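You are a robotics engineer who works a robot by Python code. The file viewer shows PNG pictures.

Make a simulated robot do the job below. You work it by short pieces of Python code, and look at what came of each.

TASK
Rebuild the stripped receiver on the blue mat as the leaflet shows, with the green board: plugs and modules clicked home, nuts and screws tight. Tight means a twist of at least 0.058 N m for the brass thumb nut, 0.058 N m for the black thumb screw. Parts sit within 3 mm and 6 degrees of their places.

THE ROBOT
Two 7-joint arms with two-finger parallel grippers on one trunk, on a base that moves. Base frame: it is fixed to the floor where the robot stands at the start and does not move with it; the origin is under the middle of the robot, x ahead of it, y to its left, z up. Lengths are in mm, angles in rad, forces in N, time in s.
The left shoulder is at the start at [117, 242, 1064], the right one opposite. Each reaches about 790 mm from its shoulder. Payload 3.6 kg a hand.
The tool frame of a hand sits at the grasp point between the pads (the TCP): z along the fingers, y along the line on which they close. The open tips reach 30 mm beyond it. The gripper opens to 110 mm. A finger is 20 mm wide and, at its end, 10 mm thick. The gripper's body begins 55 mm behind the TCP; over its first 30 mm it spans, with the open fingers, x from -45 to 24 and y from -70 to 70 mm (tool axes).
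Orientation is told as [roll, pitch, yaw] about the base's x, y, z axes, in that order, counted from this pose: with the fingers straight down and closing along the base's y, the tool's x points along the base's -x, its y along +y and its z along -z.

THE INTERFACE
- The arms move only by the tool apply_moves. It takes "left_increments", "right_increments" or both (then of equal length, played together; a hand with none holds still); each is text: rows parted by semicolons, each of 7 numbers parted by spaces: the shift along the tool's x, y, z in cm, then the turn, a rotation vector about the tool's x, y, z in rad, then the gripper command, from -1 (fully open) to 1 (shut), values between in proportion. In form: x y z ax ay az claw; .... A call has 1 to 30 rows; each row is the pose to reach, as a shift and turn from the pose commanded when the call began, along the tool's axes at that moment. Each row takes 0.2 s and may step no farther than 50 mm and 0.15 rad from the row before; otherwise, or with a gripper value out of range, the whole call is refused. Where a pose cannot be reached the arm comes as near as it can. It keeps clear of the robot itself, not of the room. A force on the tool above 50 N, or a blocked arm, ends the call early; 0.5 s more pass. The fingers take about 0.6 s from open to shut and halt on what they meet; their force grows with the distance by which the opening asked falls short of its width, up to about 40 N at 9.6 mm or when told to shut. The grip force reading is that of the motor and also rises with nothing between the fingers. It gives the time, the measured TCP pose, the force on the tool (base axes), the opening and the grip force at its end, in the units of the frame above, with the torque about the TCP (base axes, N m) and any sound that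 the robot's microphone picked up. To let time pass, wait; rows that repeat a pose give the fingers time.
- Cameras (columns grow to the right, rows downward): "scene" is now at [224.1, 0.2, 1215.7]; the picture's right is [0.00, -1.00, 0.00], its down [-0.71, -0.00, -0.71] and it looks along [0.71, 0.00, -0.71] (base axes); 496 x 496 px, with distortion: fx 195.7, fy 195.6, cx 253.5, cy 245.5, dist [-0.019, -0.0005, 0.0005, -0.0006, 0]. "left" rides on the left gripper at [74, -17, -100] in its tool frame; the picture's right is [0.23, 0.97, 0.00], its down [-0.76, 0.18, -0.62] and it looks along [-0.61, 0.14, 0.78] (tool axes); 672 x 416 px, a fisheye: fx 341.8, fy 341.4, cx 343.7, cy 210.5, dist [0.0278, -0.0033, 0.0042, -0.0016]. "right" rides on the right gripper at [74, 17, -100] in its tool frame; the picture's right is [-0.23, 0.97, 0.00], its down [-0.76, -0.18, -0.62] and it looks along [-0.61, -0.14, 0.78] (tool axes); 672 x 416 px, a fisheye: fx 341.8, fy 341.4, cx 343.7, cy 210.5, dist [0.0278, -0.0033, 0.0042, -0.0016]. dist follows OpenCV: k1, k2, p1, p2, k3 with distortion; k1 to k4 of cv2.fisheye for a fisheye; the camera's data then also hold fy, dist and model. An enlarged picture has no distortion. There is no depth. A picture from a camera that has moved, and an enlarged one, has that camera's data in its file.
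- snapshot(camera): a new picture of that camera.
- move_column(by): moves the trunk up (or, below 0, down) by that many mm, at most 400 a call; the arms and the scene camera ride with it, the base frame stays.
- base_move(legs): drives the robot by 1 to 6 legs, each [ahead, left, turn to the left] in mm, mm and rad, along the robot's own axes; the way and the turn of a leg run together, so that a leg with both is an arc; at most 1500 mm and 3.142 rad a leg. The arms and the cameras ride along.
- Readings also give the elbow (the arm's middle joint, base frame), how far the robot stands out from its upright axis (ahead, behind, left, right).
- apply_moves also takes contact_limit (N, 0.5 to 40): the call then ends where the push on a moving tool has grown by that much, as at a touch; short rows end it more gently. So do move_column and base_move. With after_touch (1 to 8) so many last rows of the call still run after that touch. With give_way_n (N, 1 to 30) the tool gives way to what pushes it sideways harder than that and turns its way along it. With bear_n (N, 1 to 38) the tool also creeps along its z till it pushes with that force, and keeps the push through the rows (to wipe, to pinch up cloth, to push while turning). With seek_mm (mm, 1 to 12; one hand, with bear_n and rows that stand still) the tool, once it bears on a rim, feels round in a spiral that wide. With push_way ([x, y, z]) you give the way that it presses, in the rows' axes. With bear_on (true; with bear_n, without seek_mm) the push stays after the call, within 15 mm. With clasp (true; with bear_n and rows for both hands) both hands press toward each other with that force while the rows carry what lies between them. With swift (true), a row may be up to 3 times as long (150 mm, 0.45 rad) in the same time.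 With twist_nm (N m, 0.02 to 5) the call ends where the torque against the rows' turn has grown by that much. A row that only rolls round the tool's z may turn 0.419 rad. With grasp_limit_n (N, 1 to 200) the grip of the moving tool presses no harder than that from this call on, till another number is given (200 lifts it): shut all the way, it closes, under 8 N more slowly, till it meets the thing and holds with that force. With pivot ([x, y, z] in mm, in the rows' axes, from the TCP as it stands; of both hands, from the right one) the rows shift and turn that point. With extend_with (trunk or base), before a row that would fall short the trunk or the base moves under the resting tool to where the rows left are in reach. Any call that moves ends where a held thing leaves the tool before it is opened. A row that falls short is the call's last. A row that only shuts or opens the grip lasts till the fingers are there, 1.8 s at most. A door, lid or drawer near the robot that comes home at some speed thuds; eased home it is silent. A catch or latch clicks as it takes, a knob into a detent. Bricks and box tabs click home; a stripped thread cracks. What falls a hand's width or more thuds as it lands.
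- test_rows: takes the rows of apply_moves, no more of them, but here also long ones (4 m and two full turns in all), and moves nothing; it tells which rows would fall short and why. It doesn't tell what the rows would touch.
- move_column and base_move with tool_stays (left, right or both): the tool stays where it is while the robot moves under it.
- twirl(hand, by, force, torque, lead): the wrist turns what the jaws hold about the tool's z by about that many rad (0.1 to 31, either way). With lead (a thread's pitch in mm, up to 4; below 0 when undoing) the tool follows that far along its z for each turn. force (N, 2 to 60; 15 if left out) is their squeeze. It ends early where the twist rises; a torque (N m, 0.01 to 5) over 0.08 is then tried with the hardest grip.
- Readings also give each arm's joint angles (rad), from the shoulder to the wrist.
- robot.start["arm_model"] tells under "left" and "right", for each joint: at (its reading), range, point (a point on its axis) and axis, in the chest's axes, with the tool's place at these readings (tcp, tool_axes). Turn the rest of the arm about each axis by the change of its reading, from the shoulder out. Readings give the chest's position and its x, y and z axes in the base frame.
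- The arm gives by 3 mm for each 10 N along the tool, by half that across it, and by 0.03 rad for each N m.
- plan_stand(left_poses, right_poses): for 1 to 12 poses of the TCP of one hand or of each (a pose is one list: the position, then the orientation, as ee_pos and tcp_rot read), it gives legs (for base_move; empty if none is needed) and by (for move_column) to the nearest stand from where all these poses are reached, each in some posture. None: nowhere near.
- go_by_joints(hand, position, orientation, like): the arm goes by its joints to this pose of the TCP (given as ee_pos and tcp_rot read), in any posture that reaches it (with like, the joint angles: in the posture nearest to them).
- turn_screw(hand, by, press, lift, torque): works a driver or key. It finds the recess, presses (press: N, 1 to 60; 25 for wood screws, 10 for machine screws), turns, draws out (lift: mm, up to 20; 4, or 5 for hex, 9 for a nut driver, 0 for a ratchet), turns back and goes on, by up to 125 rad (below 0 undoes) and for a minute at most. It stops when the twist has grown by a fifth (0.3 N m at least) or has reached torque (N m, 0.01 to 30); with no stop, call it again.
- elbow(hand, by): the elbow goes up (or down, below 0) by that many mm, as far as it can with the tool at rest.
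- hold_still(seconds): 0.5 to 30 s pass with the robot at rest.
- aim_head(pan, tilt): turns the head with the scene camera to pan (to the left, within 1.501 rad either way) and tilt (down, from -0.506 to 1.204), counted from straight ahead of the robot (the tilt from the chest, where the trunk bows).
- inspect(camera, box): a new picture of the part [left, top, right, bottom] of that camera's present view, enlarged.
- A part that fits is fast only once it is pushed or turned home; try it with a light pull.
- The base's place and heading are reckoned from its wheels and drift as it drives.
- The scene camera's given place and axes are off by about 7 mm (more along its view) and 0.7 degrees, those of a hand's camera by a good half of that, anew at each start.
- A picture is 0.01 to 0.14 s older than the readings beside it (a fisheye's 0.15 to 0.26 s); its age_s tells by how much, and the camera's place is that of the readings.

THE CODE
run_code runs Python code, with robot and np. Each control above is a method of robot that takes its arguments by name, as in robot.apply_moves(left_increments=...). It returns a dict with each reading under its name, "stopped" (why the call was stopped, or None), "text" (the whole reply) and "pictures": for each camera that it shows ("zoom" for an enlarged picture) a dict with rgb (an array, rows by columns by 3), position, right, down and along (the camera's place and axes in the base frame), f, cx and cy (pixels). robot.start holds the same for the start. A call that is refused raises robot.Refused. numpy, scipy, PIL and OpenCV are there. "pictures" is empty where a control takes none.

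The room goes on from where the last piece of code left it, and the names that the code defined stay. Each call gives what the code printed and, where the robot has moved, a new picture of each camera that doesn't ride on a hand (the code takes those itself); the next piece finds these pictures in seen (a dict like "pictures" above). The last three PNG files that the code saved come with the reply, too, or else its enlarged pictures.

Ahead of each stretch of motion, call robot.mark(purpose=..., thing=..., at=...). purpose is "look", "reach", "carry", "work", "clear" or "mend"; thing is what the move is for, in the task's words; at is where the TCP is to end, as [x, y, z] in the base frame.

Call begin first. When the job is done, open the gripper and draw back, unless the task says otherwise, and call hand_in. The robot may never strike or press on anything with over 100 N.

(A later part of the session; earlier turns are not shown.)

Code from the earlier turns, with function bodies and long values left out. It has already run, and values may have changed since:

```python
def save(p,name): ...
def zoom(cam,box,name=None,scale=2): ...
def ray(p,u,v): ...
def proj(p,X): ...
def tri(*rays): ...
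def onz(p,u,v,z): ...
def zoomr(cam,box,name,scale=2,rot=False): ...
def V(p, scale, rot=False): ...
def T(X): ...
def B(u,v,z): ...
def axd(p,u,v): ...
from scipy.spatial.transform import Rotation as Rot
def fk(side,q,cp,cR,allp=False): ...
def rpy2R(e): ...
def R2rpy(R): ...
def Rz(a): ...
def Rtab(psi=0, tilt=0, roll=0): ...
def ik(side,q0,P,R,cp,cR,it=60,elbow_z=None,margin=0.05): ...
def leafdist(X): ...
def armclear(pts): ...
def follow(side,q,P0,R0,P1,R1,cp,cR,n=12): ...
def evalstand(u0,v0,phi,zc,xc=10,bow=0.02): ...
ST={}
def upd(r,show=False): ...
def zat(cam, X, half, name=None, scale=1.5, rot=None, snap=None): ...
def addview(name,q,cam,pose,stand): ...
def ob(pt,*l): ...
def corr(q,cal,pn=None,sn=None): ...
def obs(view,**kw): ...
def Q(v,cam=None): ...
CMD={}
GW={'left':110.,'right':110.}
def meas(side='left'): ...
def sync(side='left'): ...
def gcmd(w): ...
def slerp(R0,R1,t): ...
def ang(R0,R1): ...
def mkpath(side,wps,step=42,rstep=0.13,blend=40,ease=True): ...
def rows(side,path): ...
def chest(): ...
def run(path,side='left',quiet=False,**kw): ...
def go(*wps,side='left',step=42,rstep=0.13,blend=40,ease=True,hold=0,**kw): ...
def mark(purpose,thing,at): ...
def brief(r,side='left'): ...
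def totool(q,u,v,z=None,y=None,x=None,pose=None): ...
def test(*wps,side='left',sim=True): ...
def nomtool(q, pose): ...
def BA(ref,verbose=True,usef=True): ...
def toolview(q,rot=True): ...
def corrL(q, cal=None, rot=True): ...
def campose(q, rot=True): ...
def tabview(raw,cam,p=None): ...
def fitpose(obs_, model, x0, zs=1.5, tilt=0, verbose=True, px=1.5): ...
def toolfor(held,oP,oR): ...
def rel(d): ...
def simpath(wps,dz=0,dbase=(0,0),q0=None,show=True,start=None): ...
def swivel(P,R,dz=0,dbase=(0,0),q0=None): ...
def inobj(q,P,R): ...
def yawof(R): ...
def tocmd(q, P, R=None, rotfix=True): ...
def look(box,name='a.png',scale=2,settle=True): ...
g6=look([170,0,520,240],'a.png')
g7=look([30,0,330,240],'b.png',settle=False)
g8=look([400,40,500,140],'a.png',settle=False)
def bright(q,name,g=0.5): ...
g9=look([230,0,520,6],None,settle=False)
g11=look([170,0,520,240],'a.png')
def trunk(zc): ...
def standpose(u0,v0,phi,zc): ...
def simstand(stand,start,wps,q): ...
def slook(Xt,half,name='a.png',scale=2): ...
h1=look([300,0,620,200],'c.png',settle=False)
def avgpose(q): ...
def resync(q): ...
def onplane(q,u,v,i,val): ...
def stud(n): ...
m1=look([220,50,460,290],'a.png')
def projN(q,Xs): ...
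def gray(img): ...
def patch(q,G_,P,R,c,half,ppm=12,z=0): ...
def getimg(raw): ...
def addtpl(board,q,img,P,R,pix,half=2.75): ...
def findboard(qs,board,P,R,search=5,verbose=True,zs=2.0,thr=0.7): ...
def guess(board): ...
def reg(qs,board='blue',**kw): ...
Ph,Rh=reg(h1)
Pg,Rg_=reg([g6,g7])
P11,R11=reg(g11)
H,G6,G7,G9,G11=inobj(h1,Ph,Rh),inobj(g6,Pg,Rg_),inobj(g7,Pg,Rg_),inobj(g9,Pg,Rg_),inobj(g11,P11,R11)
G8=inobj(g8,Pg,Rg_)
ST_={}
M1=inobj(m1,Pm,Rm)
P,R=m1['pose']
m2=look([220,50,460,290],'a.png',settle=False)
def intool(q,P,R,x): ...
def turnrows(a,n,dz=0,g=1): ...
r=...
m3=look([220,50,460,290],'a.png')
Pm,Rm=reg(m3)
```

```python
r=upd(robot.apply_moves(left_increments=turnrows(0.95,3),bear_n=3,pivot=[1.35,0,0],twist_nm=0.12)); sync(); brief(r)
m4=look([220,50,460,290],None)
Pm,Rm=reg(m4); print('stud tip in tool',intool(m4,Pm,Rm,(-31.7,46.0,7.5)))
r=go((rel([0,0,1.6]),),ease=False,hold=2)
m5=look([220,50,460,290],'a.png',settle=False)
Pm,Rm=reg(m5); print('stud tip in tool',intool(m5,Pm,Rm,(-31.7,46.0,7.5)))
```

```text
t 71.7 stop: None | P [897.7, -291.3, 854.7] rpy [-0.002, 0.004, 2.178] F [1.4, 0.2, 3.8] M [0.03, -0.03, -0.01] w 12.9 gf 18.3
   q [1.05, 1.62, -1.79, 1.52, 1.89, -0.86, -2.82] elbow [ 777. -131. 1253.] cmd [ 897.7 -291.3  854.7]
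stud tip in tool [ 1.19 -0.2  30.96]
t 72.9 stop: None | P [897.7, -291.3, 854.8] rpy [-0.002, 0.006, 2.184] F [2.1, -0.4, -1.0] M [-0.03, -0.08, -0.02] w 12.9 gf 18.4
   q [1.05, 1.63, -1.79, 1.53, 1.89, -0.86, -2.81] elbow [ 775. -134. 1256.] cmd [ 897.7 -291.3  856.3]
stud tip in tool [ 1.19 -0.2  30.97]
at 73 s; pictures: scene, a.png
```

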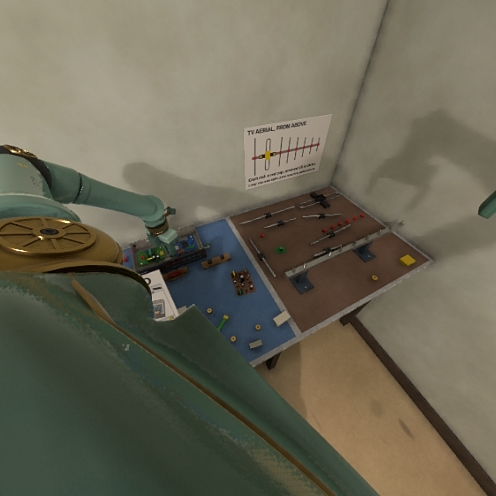

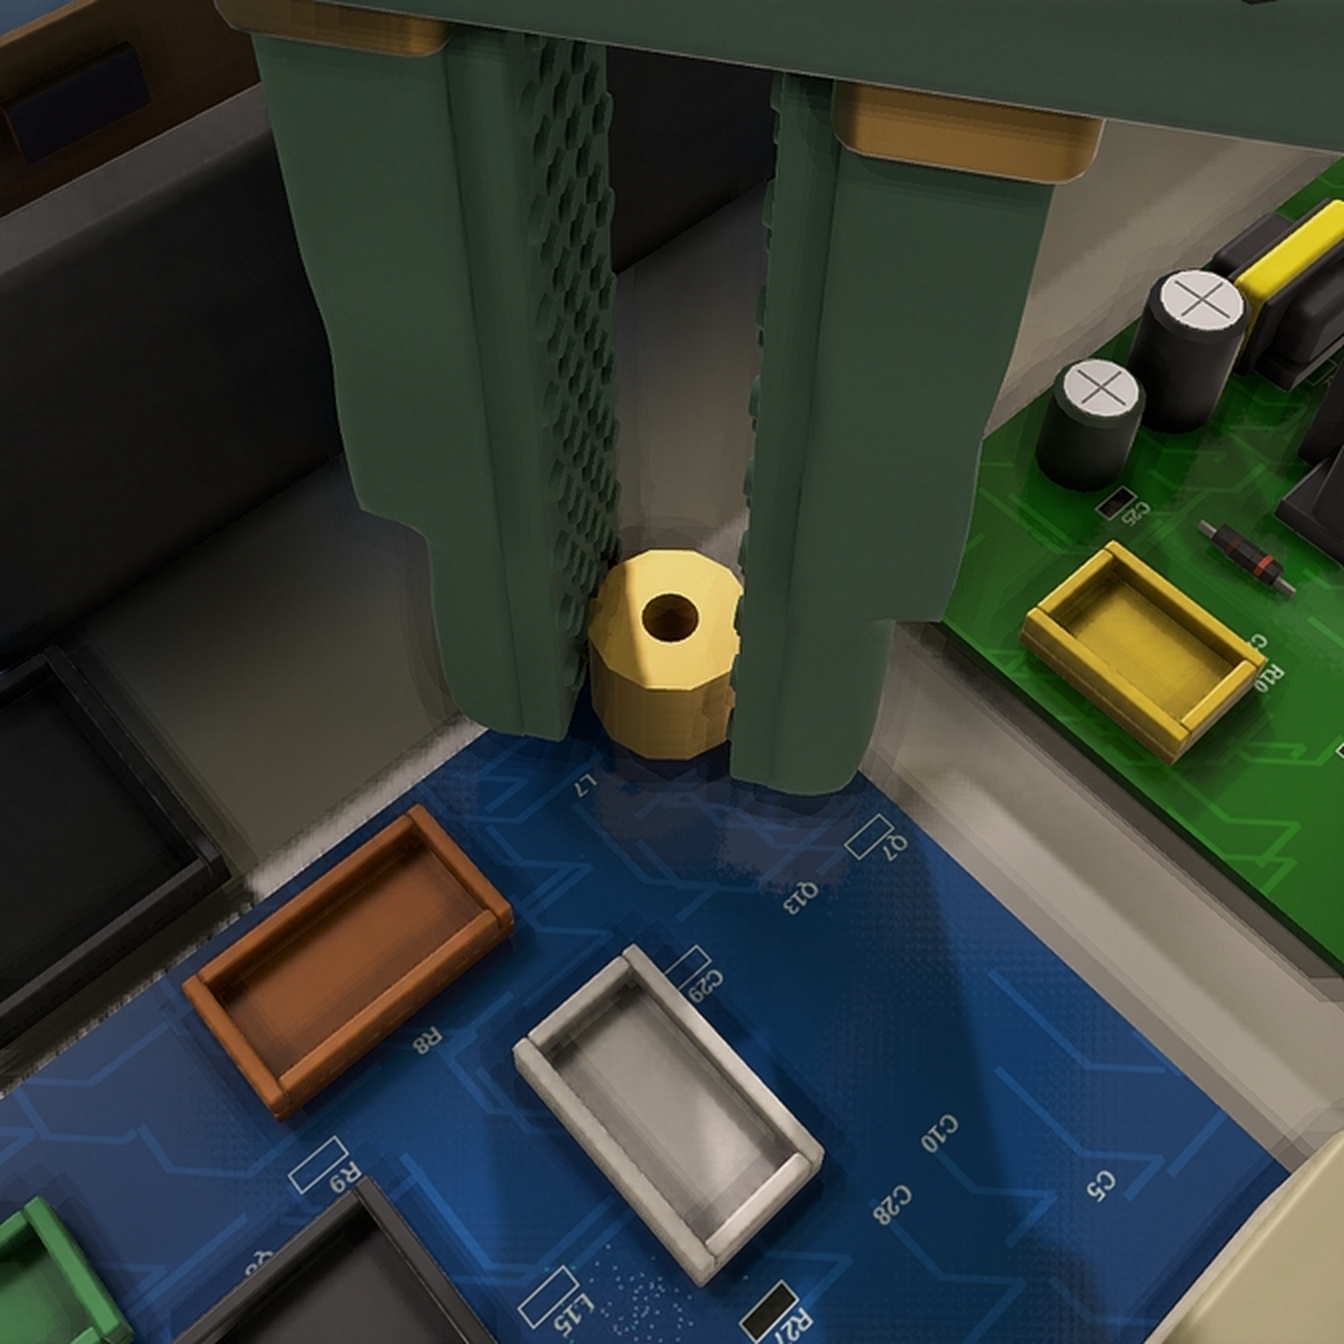

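```python
resync(m5)
tip=Pm+Rm@np.array([-31.7,46.0,7.5]); C,_=tocmd(m5,tip+[0,0,30.97+3.0]); print(C)
r=go((None,None,22),ease=False,quiet=True)
def spin(C,dpsi,g=None,rstep=0.39,**kw):
    # turn about the vertical by dpsi (left positive) while going to C and standing upright
    P0,R0=CMD['left']; psi0=np.arctan2(-R0[1,0],-R0[0,0]); n=int(np.ceil(abs(dpsi)/rstep)); g=GW['left'] if g is None else g
    P0,R0=CMD['left']; path=[]
    for k in range(1,n+1):
        t=k/n; path.append((P0+(C-P0)*t,Rz(dpsi*t)@R0,g))
    txt='; '.join(' '.join('%.4f'%x for x in np.r_[R0.T@(P-P0)/10,0,0,-dpsi*(k+1)/n,gcmd(g)]) for k,(P,R,g_) in enumerate(path))
    r=upd(robot.apply_moves(left_increments=txt,**kw)); GW['left']=g
    if r['stopped']: sync()
    else: CMD['left']=(C,R0@Rz(-dpsi))
    return r
try:
    r=spin(C,4.5); brief(r)
except robot.Refused as e: print('refused',e)
```

```text
[ 899.18 -291.23  857.98]
t 77.0 stop: None | P [898.7, -289.1, 857.3] rpy [-0.002, 0.001, 0.413] F [-0.5, 0.2, -0.1] M [0.03, -0.04, 0.0] w 22.0 gf 0.1
   q [0.78, 1.63, -1.53, 1.53, 1.91, -0.86, 1.68] elbow [ 777. -137. 1259.] cmd [ 899.2 -291.2  858. ]
at 77 s; pictures: scene
```

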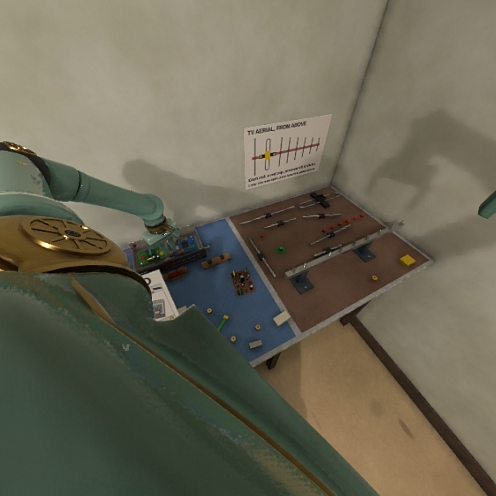

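```python
m6=look([220,50,460,290],'a.png')
Pm,Rm=reg(m6); print('stud tip in tool',intool(m6,Pm,Rm,(-31.7,46.0,7.5)),Pm, 'tilt',(m6['pose'][1][:,2]*1000).round(1))
```

```text
stud tip in tool [ 0.71 -1.65 34.18] [ 930.16 -337.08  815.17] tilt [    0.     -0.9 -1000. ]
at 77 s; pictures: scene, a.png
```

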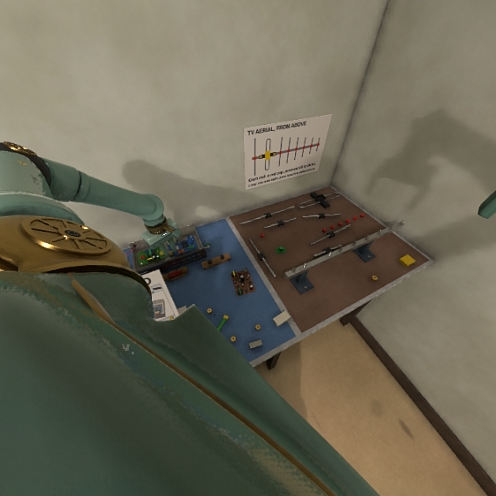

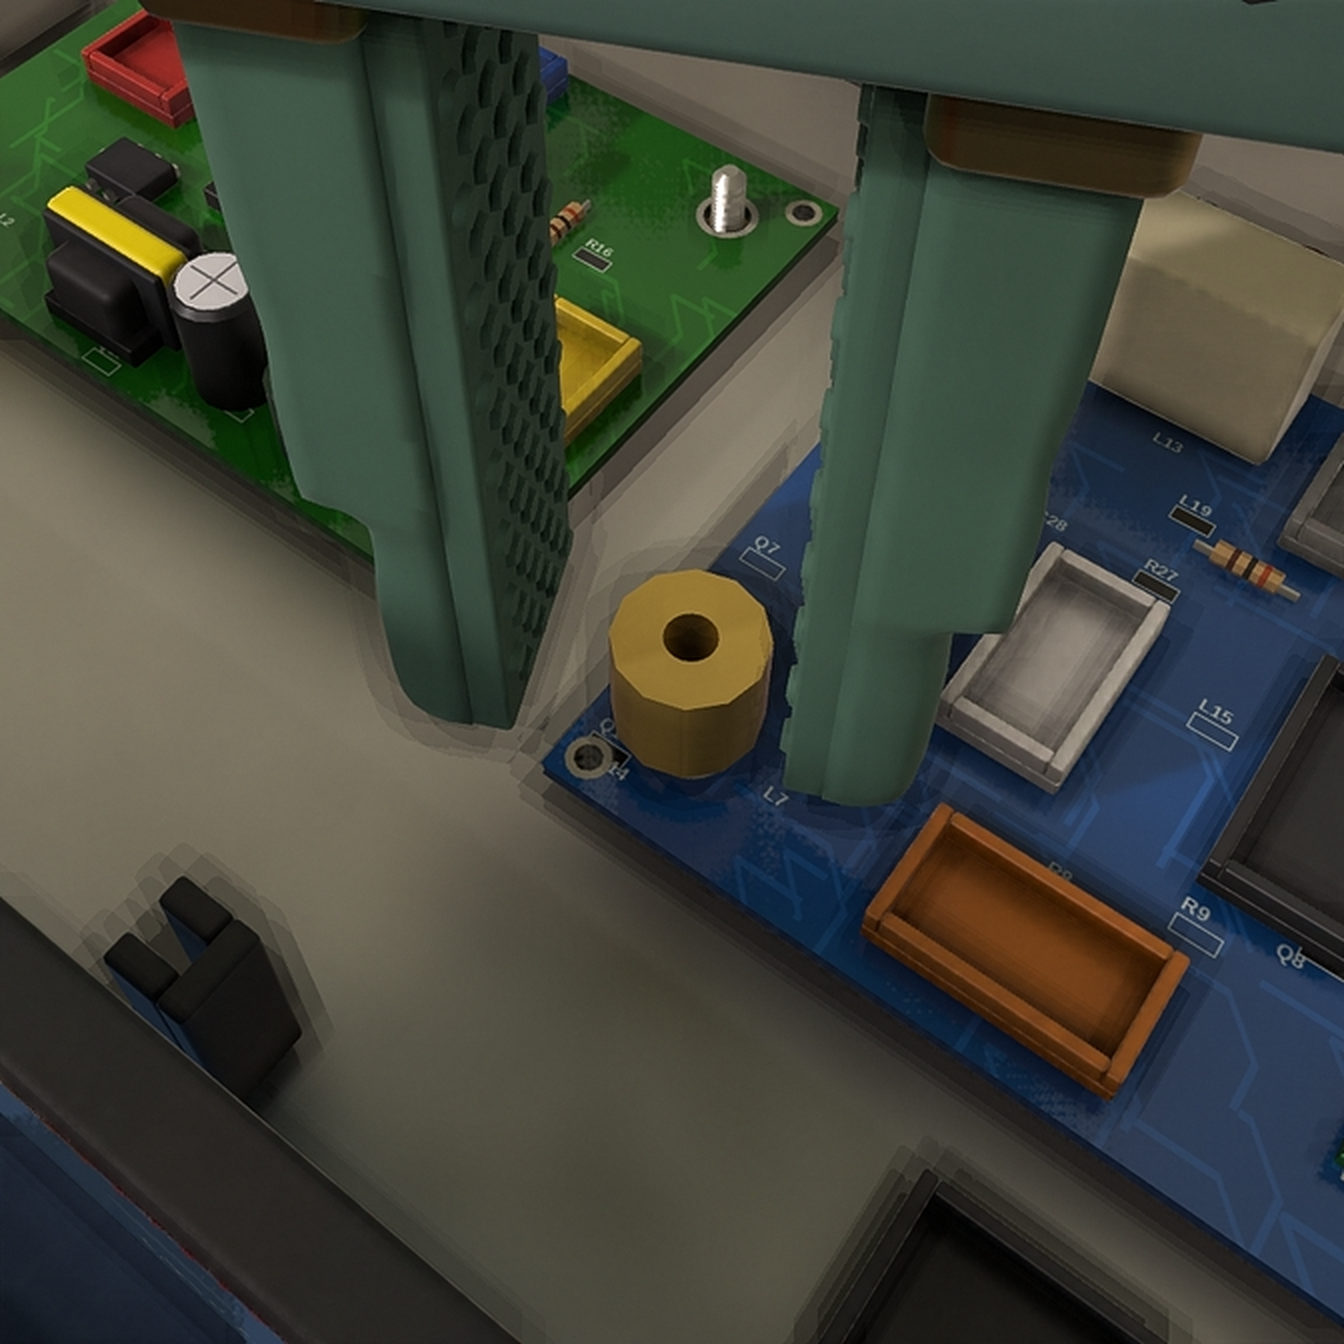

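```python
def toolshift(d,rot=(0,0,0),g=None,n=1,hold=0,**kw):
    P,R=CMD['left']; path=[(P+R@np.array(d,float)*k/n,R@Rot.from_rotvec(np.array(rot,float)*k/n).as_matrix(),GW['left'] if g is None else g) for k in range(1,n+1)]
    return run(path+[path[-1]]*hold,**kw)
r=toolshift((0.7,-1.6,0),quiet=True)
t0=r['time_s']
r=upd(robot.twirl(hand='left',by=12.5,force=15,torque=0.085,lead=0.7)); sync(); GW['left']=r['left_gripper_width']; brief(r)
m7=look([220,50,460,290],'a.png')
Pm,Rm=reg(m7); print('stud tip in tool',intool(m7,Pm,Rm,(-31.7,46.0,7.5)),Pm,yawof(Rm))
```

```text
t 114.1 stop: None | P [898.4, -292.3, 857.6] rpy [0.0, -0.003, -2.676] F [0.5, 0.0, -0.1] M [0.02, 0.02, 0.01] w 21.4 gf 0.1
   q [0.31, 1.63, -1.09, 1.52, 1.94, -0.83, -1.42] elbow [ 778. -140. 1261.] cmd [ 898.4 -292.3  857.6]
   > fingers rolled: 12.497
   > strokes: 5
stud tip in tool [ 0.91 -0.5  33.42] [ 931.42 -336.41  816.29] 0.0009080887781171759
at 115 s; pictures: scene, a.png
```

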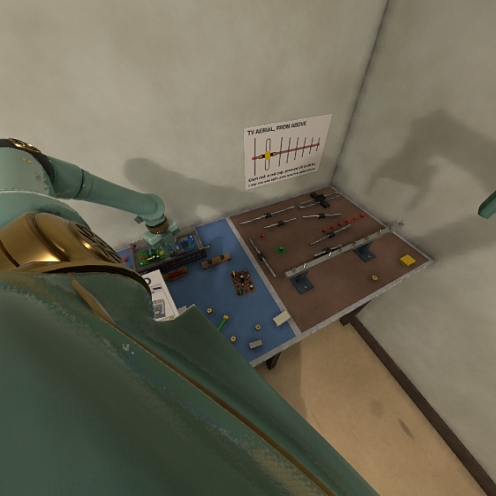

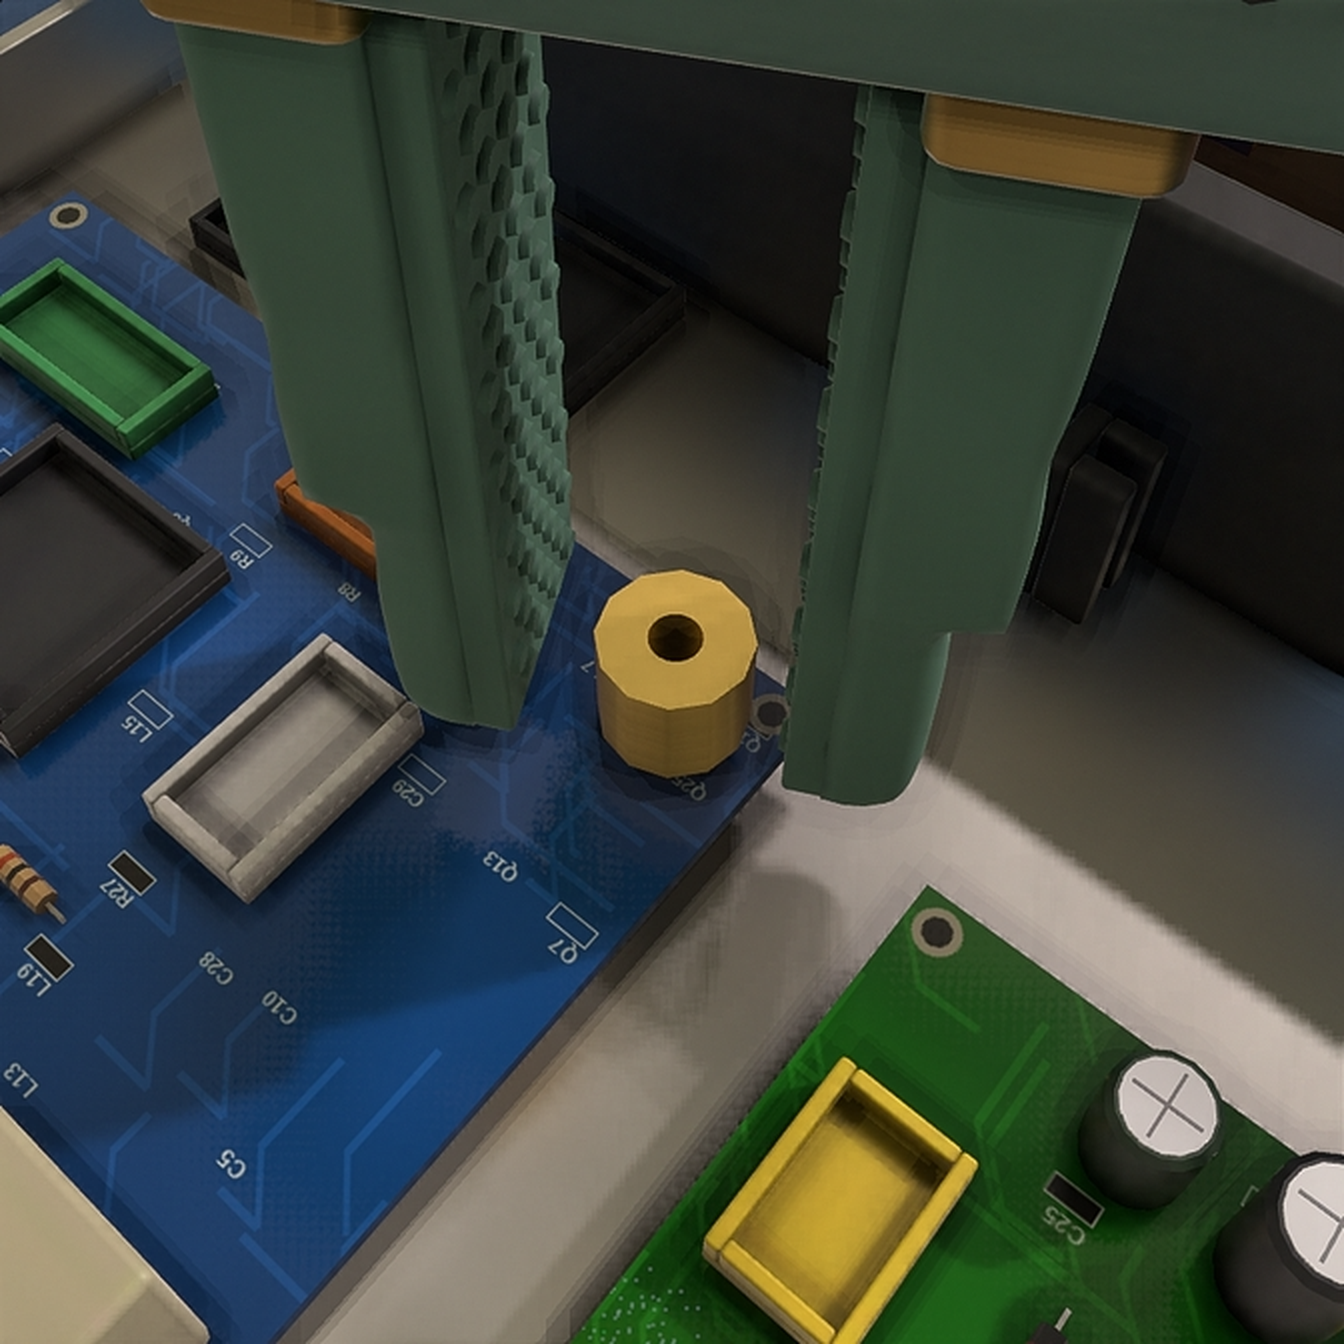

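```python
def nuth(q,P,R,uv,xy):
    o,d=ray(inobj(q,P,R),*uv); t=((np.array(xy)-o[:2])@d[:2])/(d[:2]@d[:2]); X_=o+t*d; return X_[2],np.linalg.norm(X_[:2]-xy)
for q,uv in ((m2,(670,616)),(m3,(670,616)),(m5,(670,617)),(m6,(691,637)),(m7,(676,638))):
    P_,R_=reg(q); print(nuth(q,P_,R_,uv,(-31.7,46.0)))
P6,R6=reg(m6);P7,R7=reg(m7)
print(tri(ray(inobj(m6,P6,R6),691,637),ray(inobj(m7,P7,R7),676,638)))
```

```text
(np.float64(17.875933693444253), np.float64(0.10225216281769303))
(np.float64(17.7520910267492), np.float64(0.1030834151351401))
(np.float64(17.355639861524736), np.float64(0.16498126554618747))
(np.float64(17.159140511681642), np.float64(0.1403037539550645))
(np.float64(16.067192880046406), np.float64(0.04294207925948362))
(array([-31.4 ,  46.16,  16.61]), array([0.1, 0.1]))
at 115 s; pictures: none, as the robot has not moved
```

```python
PITCH=0.7
def q7now(): return ST['left_joint angles'][6]
def back(a,shift=(0,0,0),w=20.5):
    # fingers open, turn back (left) by a, shifting in the present tool axes on the way
    n=max(1,int(np.ceil(abs(a)/0.41))); s=np.array(shift,float)
    txt='; '.join('%.4f %.4f %.4f 0 0 %.4f %.3f'%(*(s*k/n/10),-a*k/n,gcmd(w)) for k in range(1,n+1))
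    r=upd(robot.apply_moves(left_increments=txt)); P,R=CMD['left']; CMD['left']=(P+R@s,R@Rz(-a)); GW['left']=w
    return r
def stroke(a,grip=12,twist=0.06,rs=0.41,w=20.5,opn=True,shut=True):
    n=int(np.ceil(a/rs)); dz=PITCH*a/2/np.pi
    txt=('0 0 0 0 0 0 1; ' if shut else '')+turnrows(a,n,dz)+('; 0 0 %.4f 0 0 %.4f %.3f'%(dz/10,a,gcmd(w)) if opn else '')
    q0=q7now(); r=upd(robot.apply_moves(left_increments=txt,grasp_limit_n=grip,twist_nm=twist)); P,R=CMD['left']
    if r['stopped']: sync(); GW['left']=0
    else: CMD['left']=(P+R@[0,0,dz],R@Rz(a)); GW['left']=w if opn else 0
    print('stroke t',r['time_s'],'turned %.2f'%(q0-q7now()),'Mz',r['left_torque'][2],'F',r['left_ft_force'],'w',r['left_gripper_width'],r['stopped'])
    return r
back(2.6-q7now(),shift=(0.5,-0.3,0))
m8=look([220,50,460,290],None); Pm,Rm=reg(m8); print('stud tip in tool',intool(m8,Pm,Rm,(-31.7,46.0,7.5)),Pm,yawof(Rm),q7now())
for i in range(2):
    r=stroke(5.2)
    if r['stopped']: break
    back(5.2)
m9=look([220,50,460,290],'a.png'); Pm,Rm=reg(m9); print('stud tip in tool',intool(m9,Pm,Rm,(-31.7,46.0,7.5)),Pm,yawof(Rm),q7now())
brief(r)
```

```text
stud tip in tool [ 0.55 -0.23 33.55] [ 931.72 -336.95  816.58] -0.0022866391180176855 2.59
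stroke t 121.5 turned 5.19 Mz 0.02 F [0.3, -0.8, 0.5] w 20.6 None
stroke t 128.5 turned 5.20 Mz 0.0 F [0.4, -0.5, -0.1] w 20.6 None
stud tip in tool [ 1.05 -0.38 31.92] [ 930.53 -336.33  815.59] -0.00047038836176494084 2.587
t 128.5 stop: None | P [899.2, -291.4, 855.6] rpy [0.002, -0.003, 1.34] F [0.2, -0.6, -0.1] M [-0.04, 0.04, 0.0] w 20.6 gf 0.0
   q [0.18, 1.63, -0.98, 1.52, 1.94, -0.82, -2.6] elbow [ 778. -142. 1262.] cmd [ 898.8 -291.8  856.4]
at 132 s; pictures: scene, a.png
```

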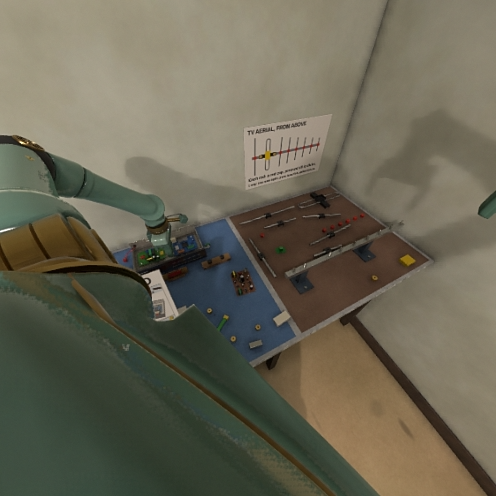

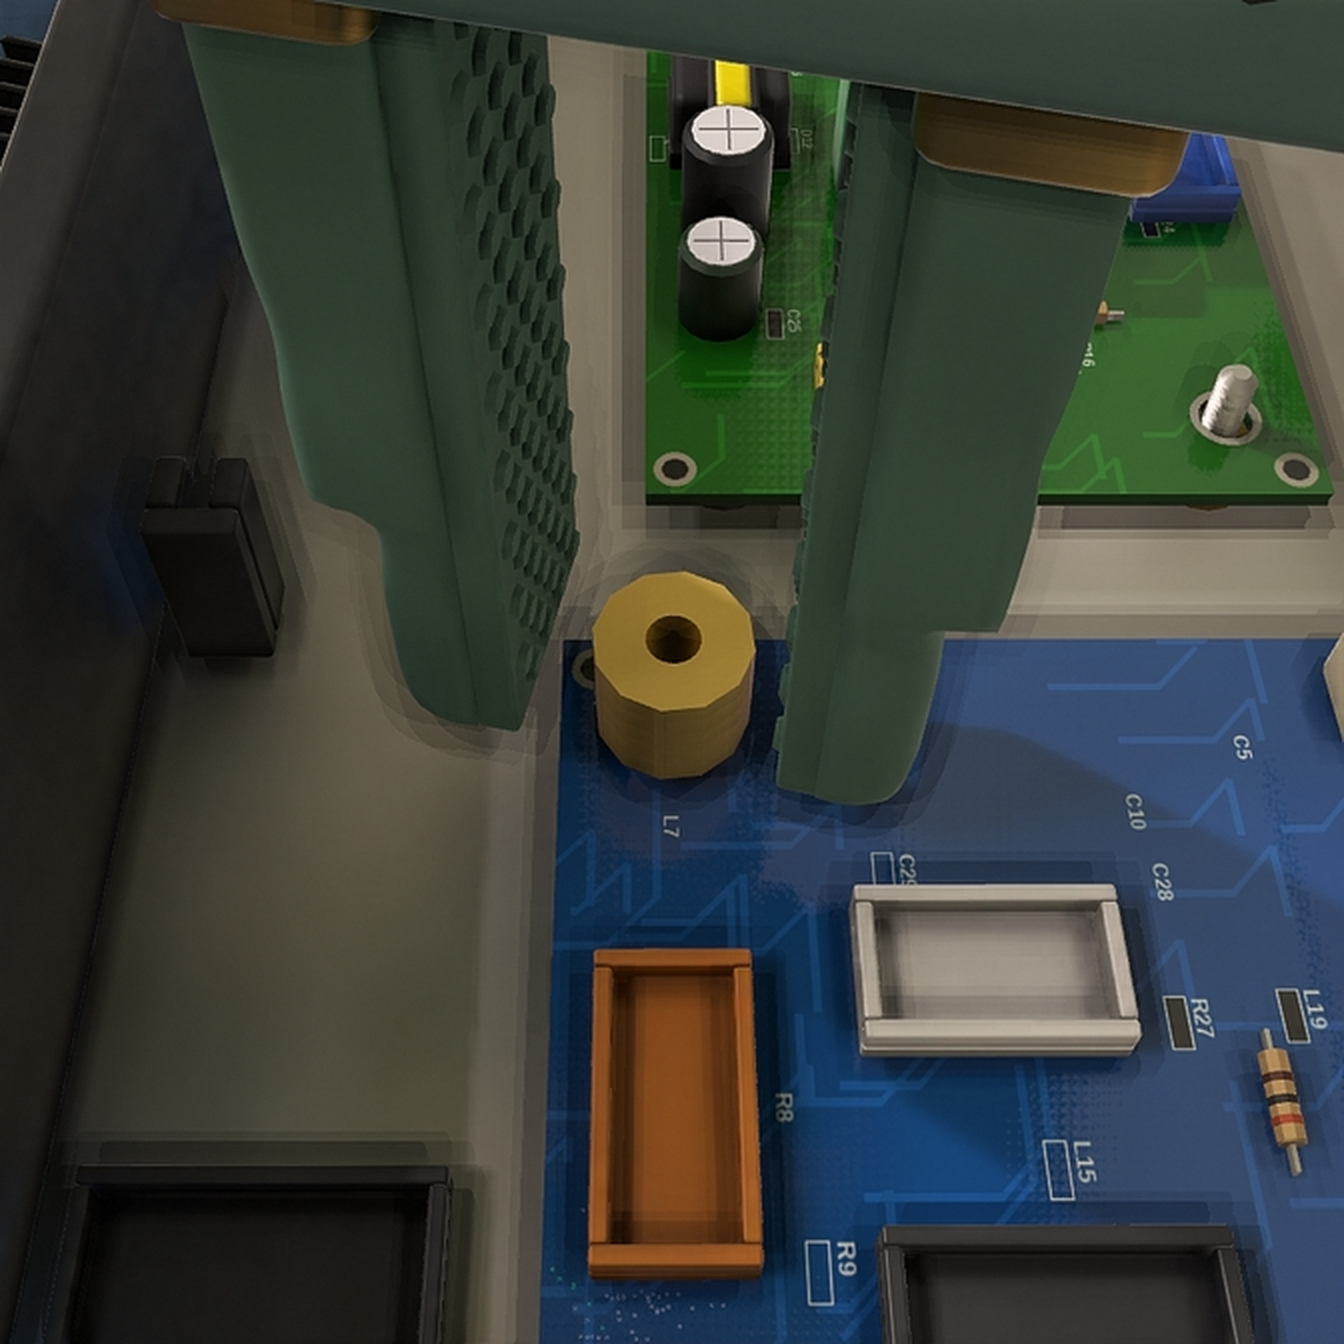

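```python
h,e=nuth(m9,Pm,Rm,(673,639),(-31.7,46.0)); print(h,e)
print('sBL',tri(ray(inobj(m9,Pm,Rm),1240,372),ray(inobj(m6,P6,R6),729,171),ray(H,589,455)))
first=True
for i in range(4):
    r=stroke(5.2)
    if r['stopped']: break
    back(5.2)
m10=look([220,50,460,290],'a.png'); Pm,Rm=reg(m10); print('stud tip in tool',intool(m10,Pm,Rm,(-31.7,46.0,7.5)),Pm,yawof(Rm),q7now())
brief(r)
```

```text
14.569518952868606 0.0733752145456421
sBL (array([26.38, 82.18,  7.66]), array([0. , 0. , 0.1]))
stroke t 134.0 turned 1.19 Mz 0.01 F [-1.1, 0.8, 0.2] w 12.9 stopped in row 6 (left hand): the torque grew by the amount asked; the commanded pose is now the measured one
stud tip in tool [-0.02  0.11 31.41] [ 932.05 -336.49  815.76] 6.733015470559266e-05 1.4
t 134.0 stop: stopped in row 6 (left hand): the torque grew by the amount asked; the commanded pose is now the measured one | P [899.3, -291.2, 855.3] rpy [-0.006, -0.005, 0.15] F [-0.8, 1.1, 0.2] M [-0.01, -0.03, 0.01] w 12.9 gf 9.4
   q [0.04, 1.64, -0.85, 1.53, 1.94, -0.78, 1.4] elbow [ 779. -145. 1265.] cmd [ 899.3 -291.1  855.3]
   > stopped in row 6 (left hand): the torque grew by the amount asked; the commanded pose is now the measured one
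at 135 s; pictures: scene, a.png
```

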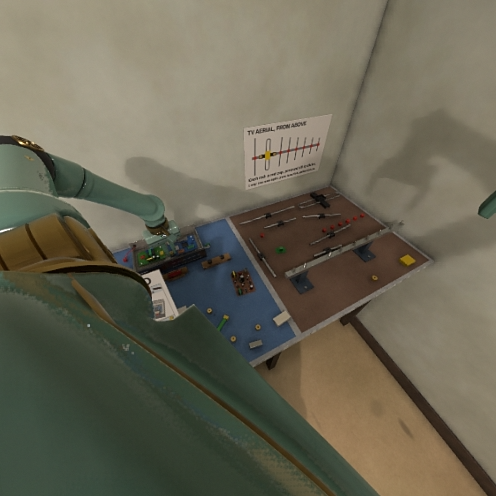

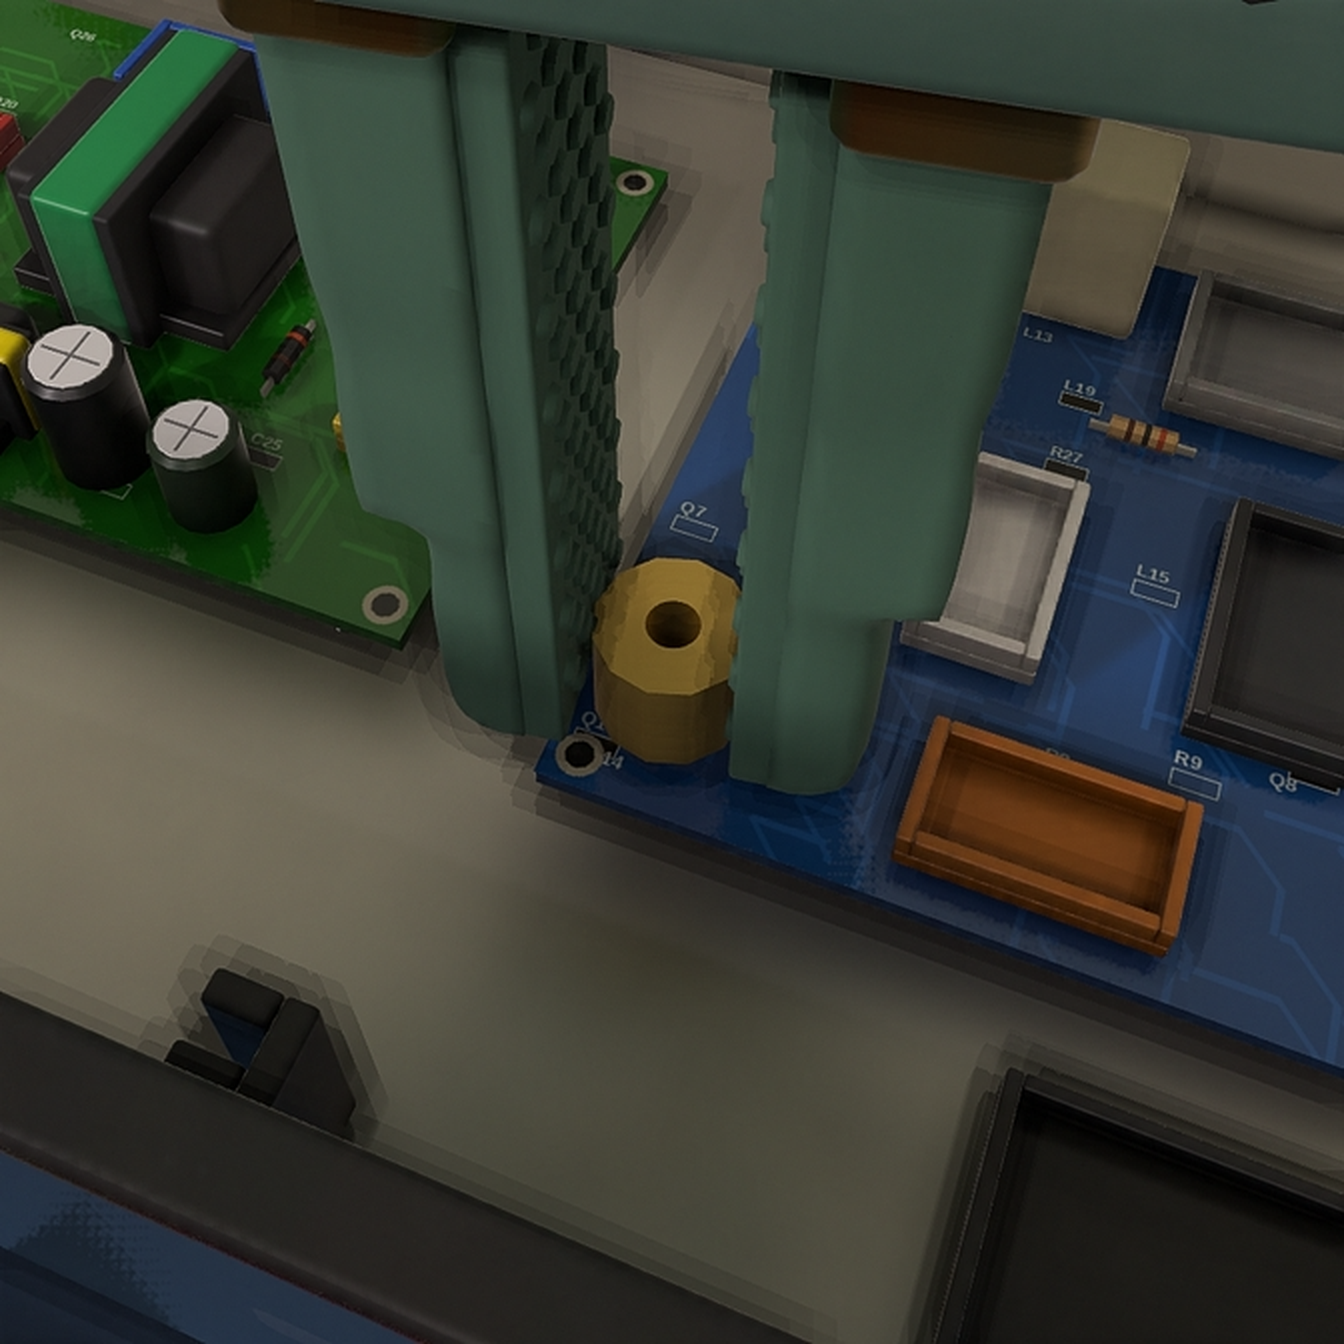

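```python
print(nuth(m10,Pm,Rm,(673,624),(-31.7,46.0)))
r=stroke(4.0,twist=0.11,shut=False)
if not r['stopped']:
    back(5.2)
    for i in range(2):
        r=stroke(5.2,twist=0.11)
        if r['stopped']: break
        back(5.2)
m11=look([220,50,460,290],'a.png'); Pm,Rm=reg(m11); print('stud tip in tool',intool(m11,Pm,Rm,(-31.7,46.0,7.5)),Pm,yawof(Rm),q7now())
brief(r)
```

```text
(np.float64(14.644475479468753), np.float64(0.12448658707909428))
stroke t 138.3 turned 4.01 Mz -0.02 F [-0.6, 0.6, 0.0] w 20.9 None
stroke t 147.8 turned 5.18 Mz 0.0 F [-0.9, -0.1, -1.0] w 24.6 None
stroke t 156.4 turned 5.20 Mz -0.02 F [0.7, 0.0, 0.3] w 20.6 None
stud tip in tool [ 0.19 -0.06 30.24] [ 930.78 -336.24  817.11] -0.0059852896608293005 2.585
t 156.4 stop: None | P [897.9, -290.6, 854.3] rpy [-0.005, 0.006, 1.349] F [0.7, -0.2, 0.3] M [0.03, -0.01, -0.02] w 20.6 gf 0.1
   q [0.11, 1.63, -0.91, 1.52, 1.94, -0.8, -2.61] elbow [ 780. -146. 1263.] cmd [ 899.3 -291.1  853.7]
at 160 s; pictures: scene, a.png
```

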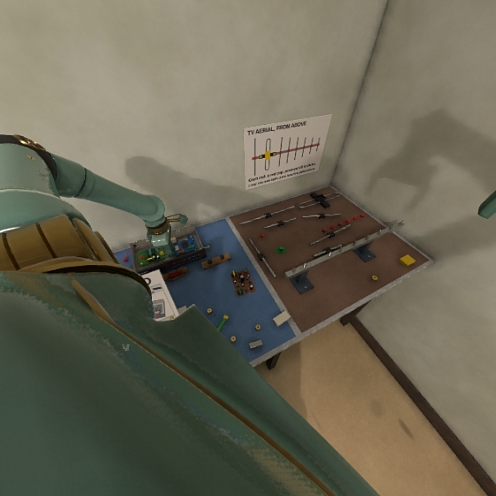

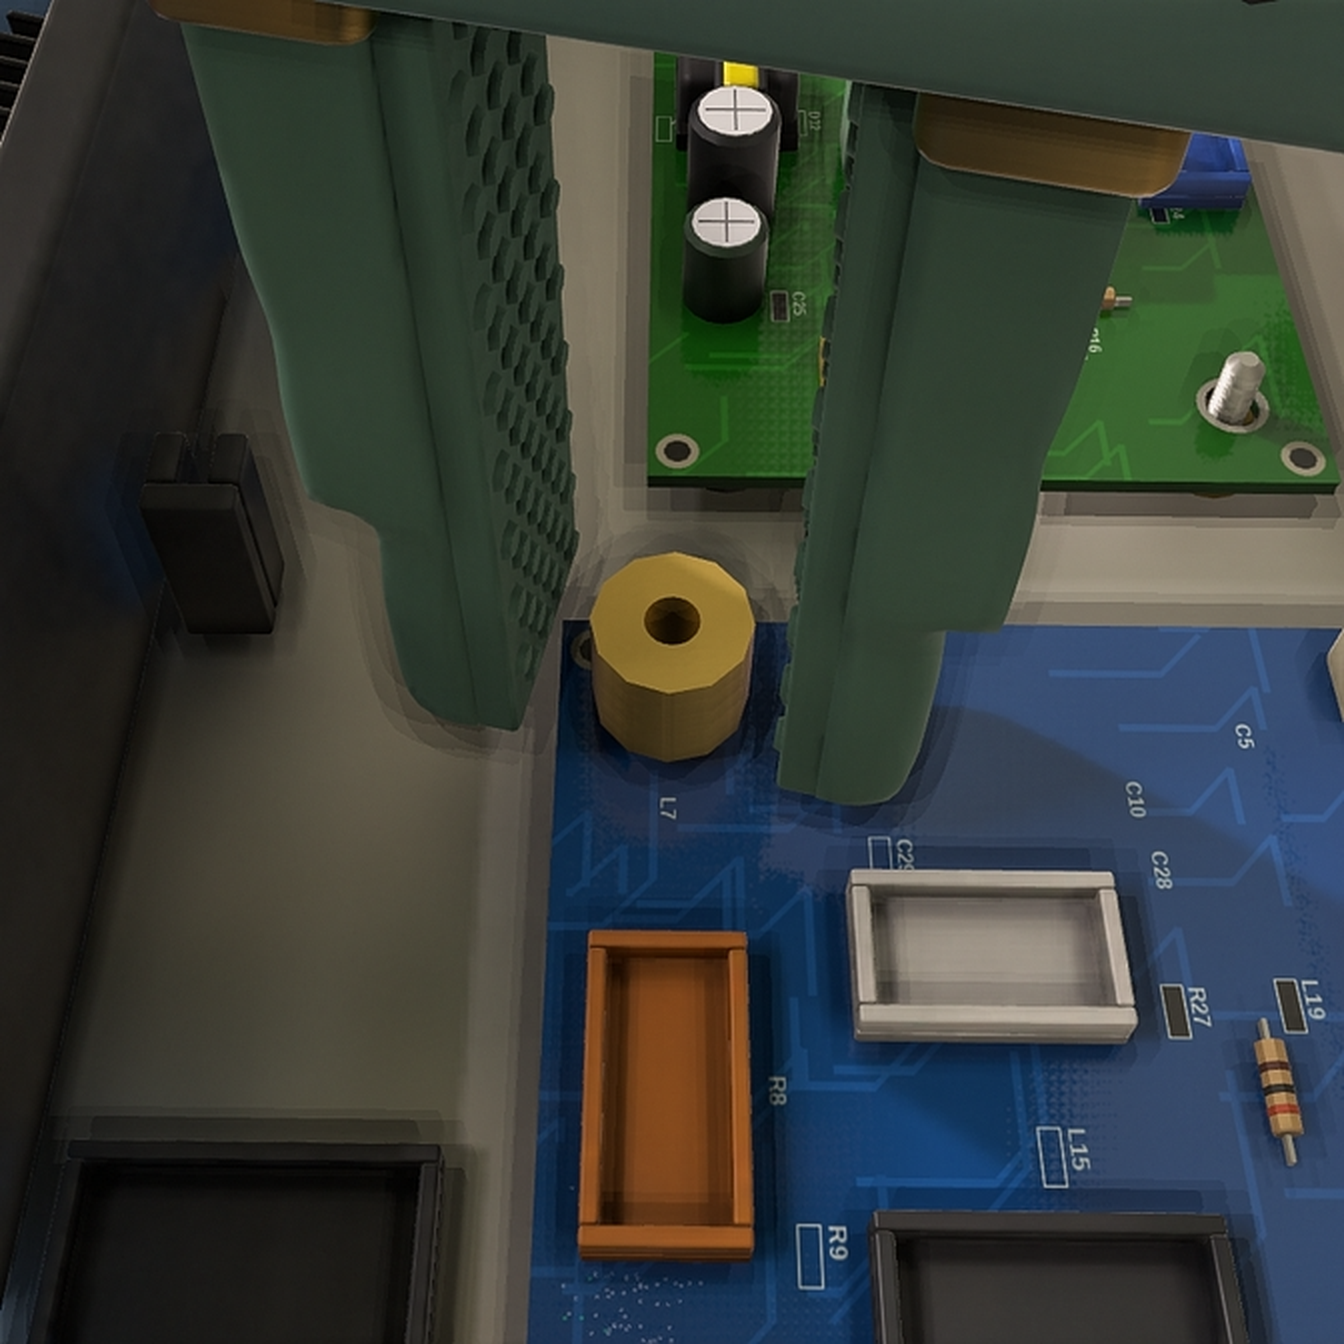

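```python
print(nuth(m11,Pm,Rm,(672,621),(-31.7,46.0)))
print(nuth(m11,Pm,Rm,(672,621),(-31.5,46.1)))
Pg_,Rg2=findboard([m11],'green',*guess('green')); 
if Pg_ is not None: print(Rm.T@(Pg_-Pm))
```

```text
(np.float64(14.413138977012238), np.float64(0.08074870003086897))
(np.float64(14.247508412216419), np.float64(0.278721923748889))
green n 3 [932.25, -214.9, 817.31] yaw -0.0060 tilt [-0.  -0.1] rms 0.08
[  0.74 121.35   0.2 ]
at 160 s; pictures: none, as the robot has not moved
```

```python
Mq=inobj(m11,Pm,Rm)
topv=[(676,552),(715,563),(744,588),(755,622),(741,657),(711,682),(670,692),(631,681),(601,656),(591,621),(604,586),(635,561)]
for z in (12,13,14,14.5,15):
    Pp=np.array([onz(Mq,*p,z) for p in topv]); c=Pp.mean(0); rad=np.linalg.norm(Pp-c,axis=1).mean()
    o,d=ray(Mq,668,761); v=Pp[6]; t=((v[:2]-o[:2])@d[:2])/(d[:2]@d[:2]); print(z,c,round(rad,3),'bottom z',(o+t*d)[2].round(2))
sm=slook(Pm+Rm@np.array([-31.7,46,8]),21,'a.png')
m12=look([312,150,368,206],'b.png',1.5,settle=False)
```

```text
12 [-31.68  47.55  12.  ] 7.04 bottom z -0.33
13 [-31.69  46.92  13.  ] 6.984 bottom z 0.77
14 [-31.7   46.29  14.  ] 6.929 bottom z 1.87
14.5 [-31.71  45.98  14.5 ] 6.901 bottom z 2.42
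15 [-31.71  45.66  15.  ] 6.873 bottom z 2.97
at 160 s; pictures: a.png, b.png
```

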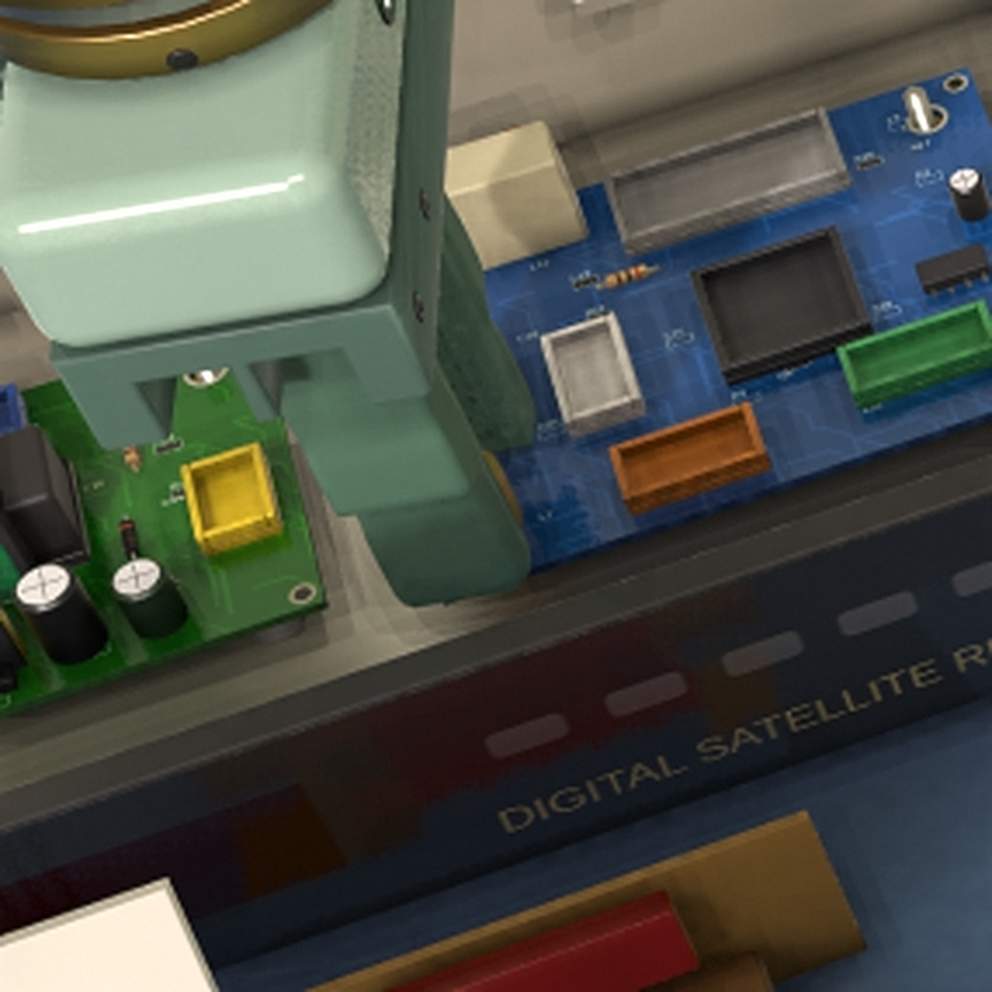

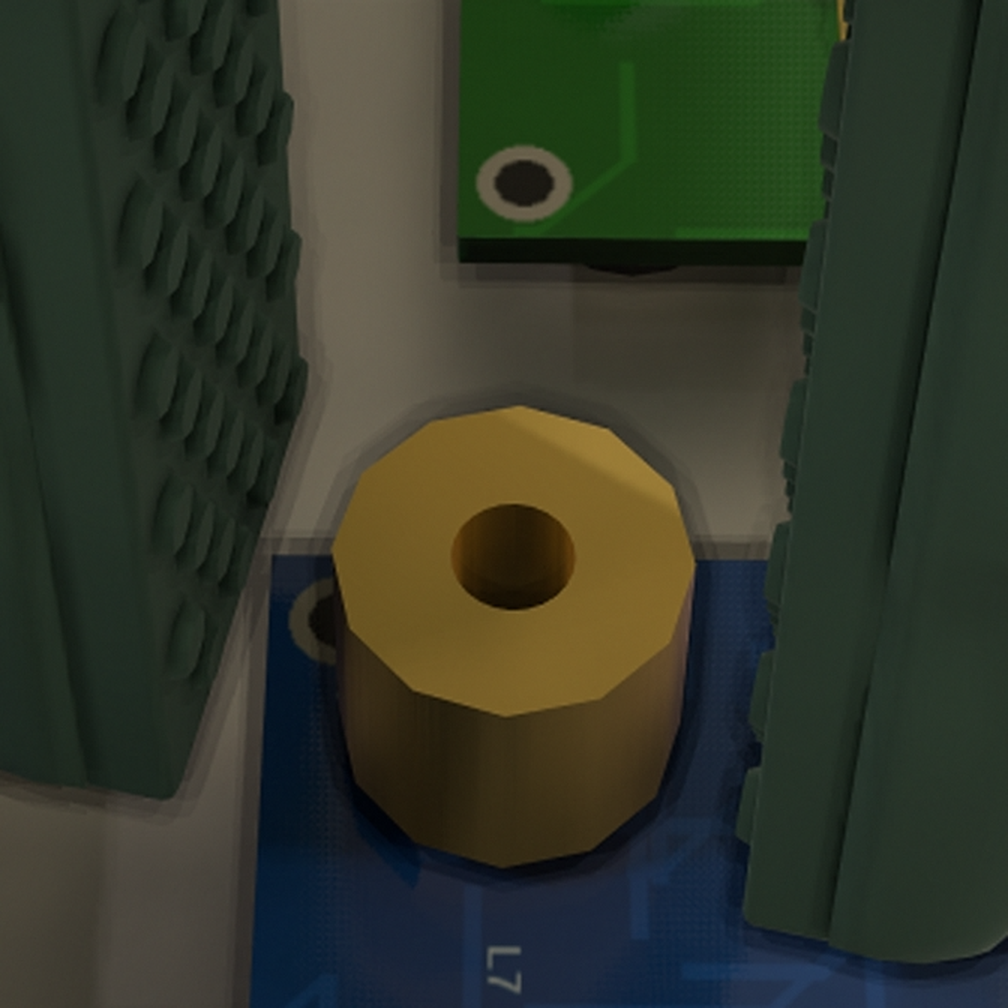

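```python
SOUNDS=[]
def upd(r,show=False):
    for k,v in r.items():
        if k not in('pictures','text'): ST[k]=v
    known=('time_s','left_','right_','trunk travel','robot x','stands out','chest ','head pan','left joints allow','right joints allow','stopped in row')
    ex=[l for l in r['text'].split('\n') if l.strip() and not l.startswith(known)]
    for l in ex:
        if any(k in l.lower() for k in('sound','heard','click','crack','thud','microphone')): SOUNDS.append((r.get('time_s'),l)); print('  SOUND',r.get('time_s'),l)
    if show: print(r['text'])
    return r
r=upd(robot.hold_still(seconds=1.0)); print(r['text'])
r=upd(robot.apply_moves(left_increments='0 0 0 0 0 0 1',grasp_limit_n=20)); GW['left']=0
r=upd(robot.hold_still(seconds=0.5)); print(r['left_torque'],r['left_ft_force'],r['left_gripper_width'],r['left_grip_force'],r['left_tcp_rot'])
k0=look([260,90,420,250],'a.png',settle=False)
```

```text
time_s: 161.0
left_ee_pos: [943.2, 34.9, 854.5]
left_tcp_rot: [-0.005, 0.006, 1.697]
left_ft_force: [0.4, -0.4, 0.6]
left_mean force: [-0.18, 0.01, -0.11]
left_torque: [0.03, 0.0, -0.01]
left_gripper_width: 20.6
left_grip_force: 0.0
left_joint angles: [-0.072, 1.648, -0.756, 1.52, 1.957, -0.77, 2.585]
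left_elbow: [782.3, 129.6, 1269.2]
right_ee_pos: [521.7, -539.8, 1313.5]
right_tcp_rot: [0.0, 0.003, -0.852]
right_ft_force: [-0.5, -0.8, 0.6]
right_mean force: [0.28, 0.38, 0.28]
right_torque: [0.01, -0.03, 0.02]
right_gripper_width: 110.0
right_grip_force: 0.1
right_joint angles: [2.349, 0.414, -1.707, 1.63, -1.635, 2.082, -2.639]
right_elbow: [246.0, -617.7, 1453.9]
trunk travel left (down, up): [-381.0, 382.0]
robot x, y, heading: [319.1, -179.2, -0.852]
stands out: [460.0, 311.0, 673.0, 405.0]
chest position: [339.5, -205.2, 1267.8]
chest axes: [[0.6559, -0.75, -0.0851], [0.7527, 0.6583, -0.0002], [0.0562, -0.0639, 0.9964]]
head pan, tilt: [0.75, 0.848]
[0.01, -0.01, 0.0] [0.0, -0.2, 0.4] 13.1 17.1 [-0.004, 0.004, 1.699]
at 162 s; pictures: scene, a.png
```

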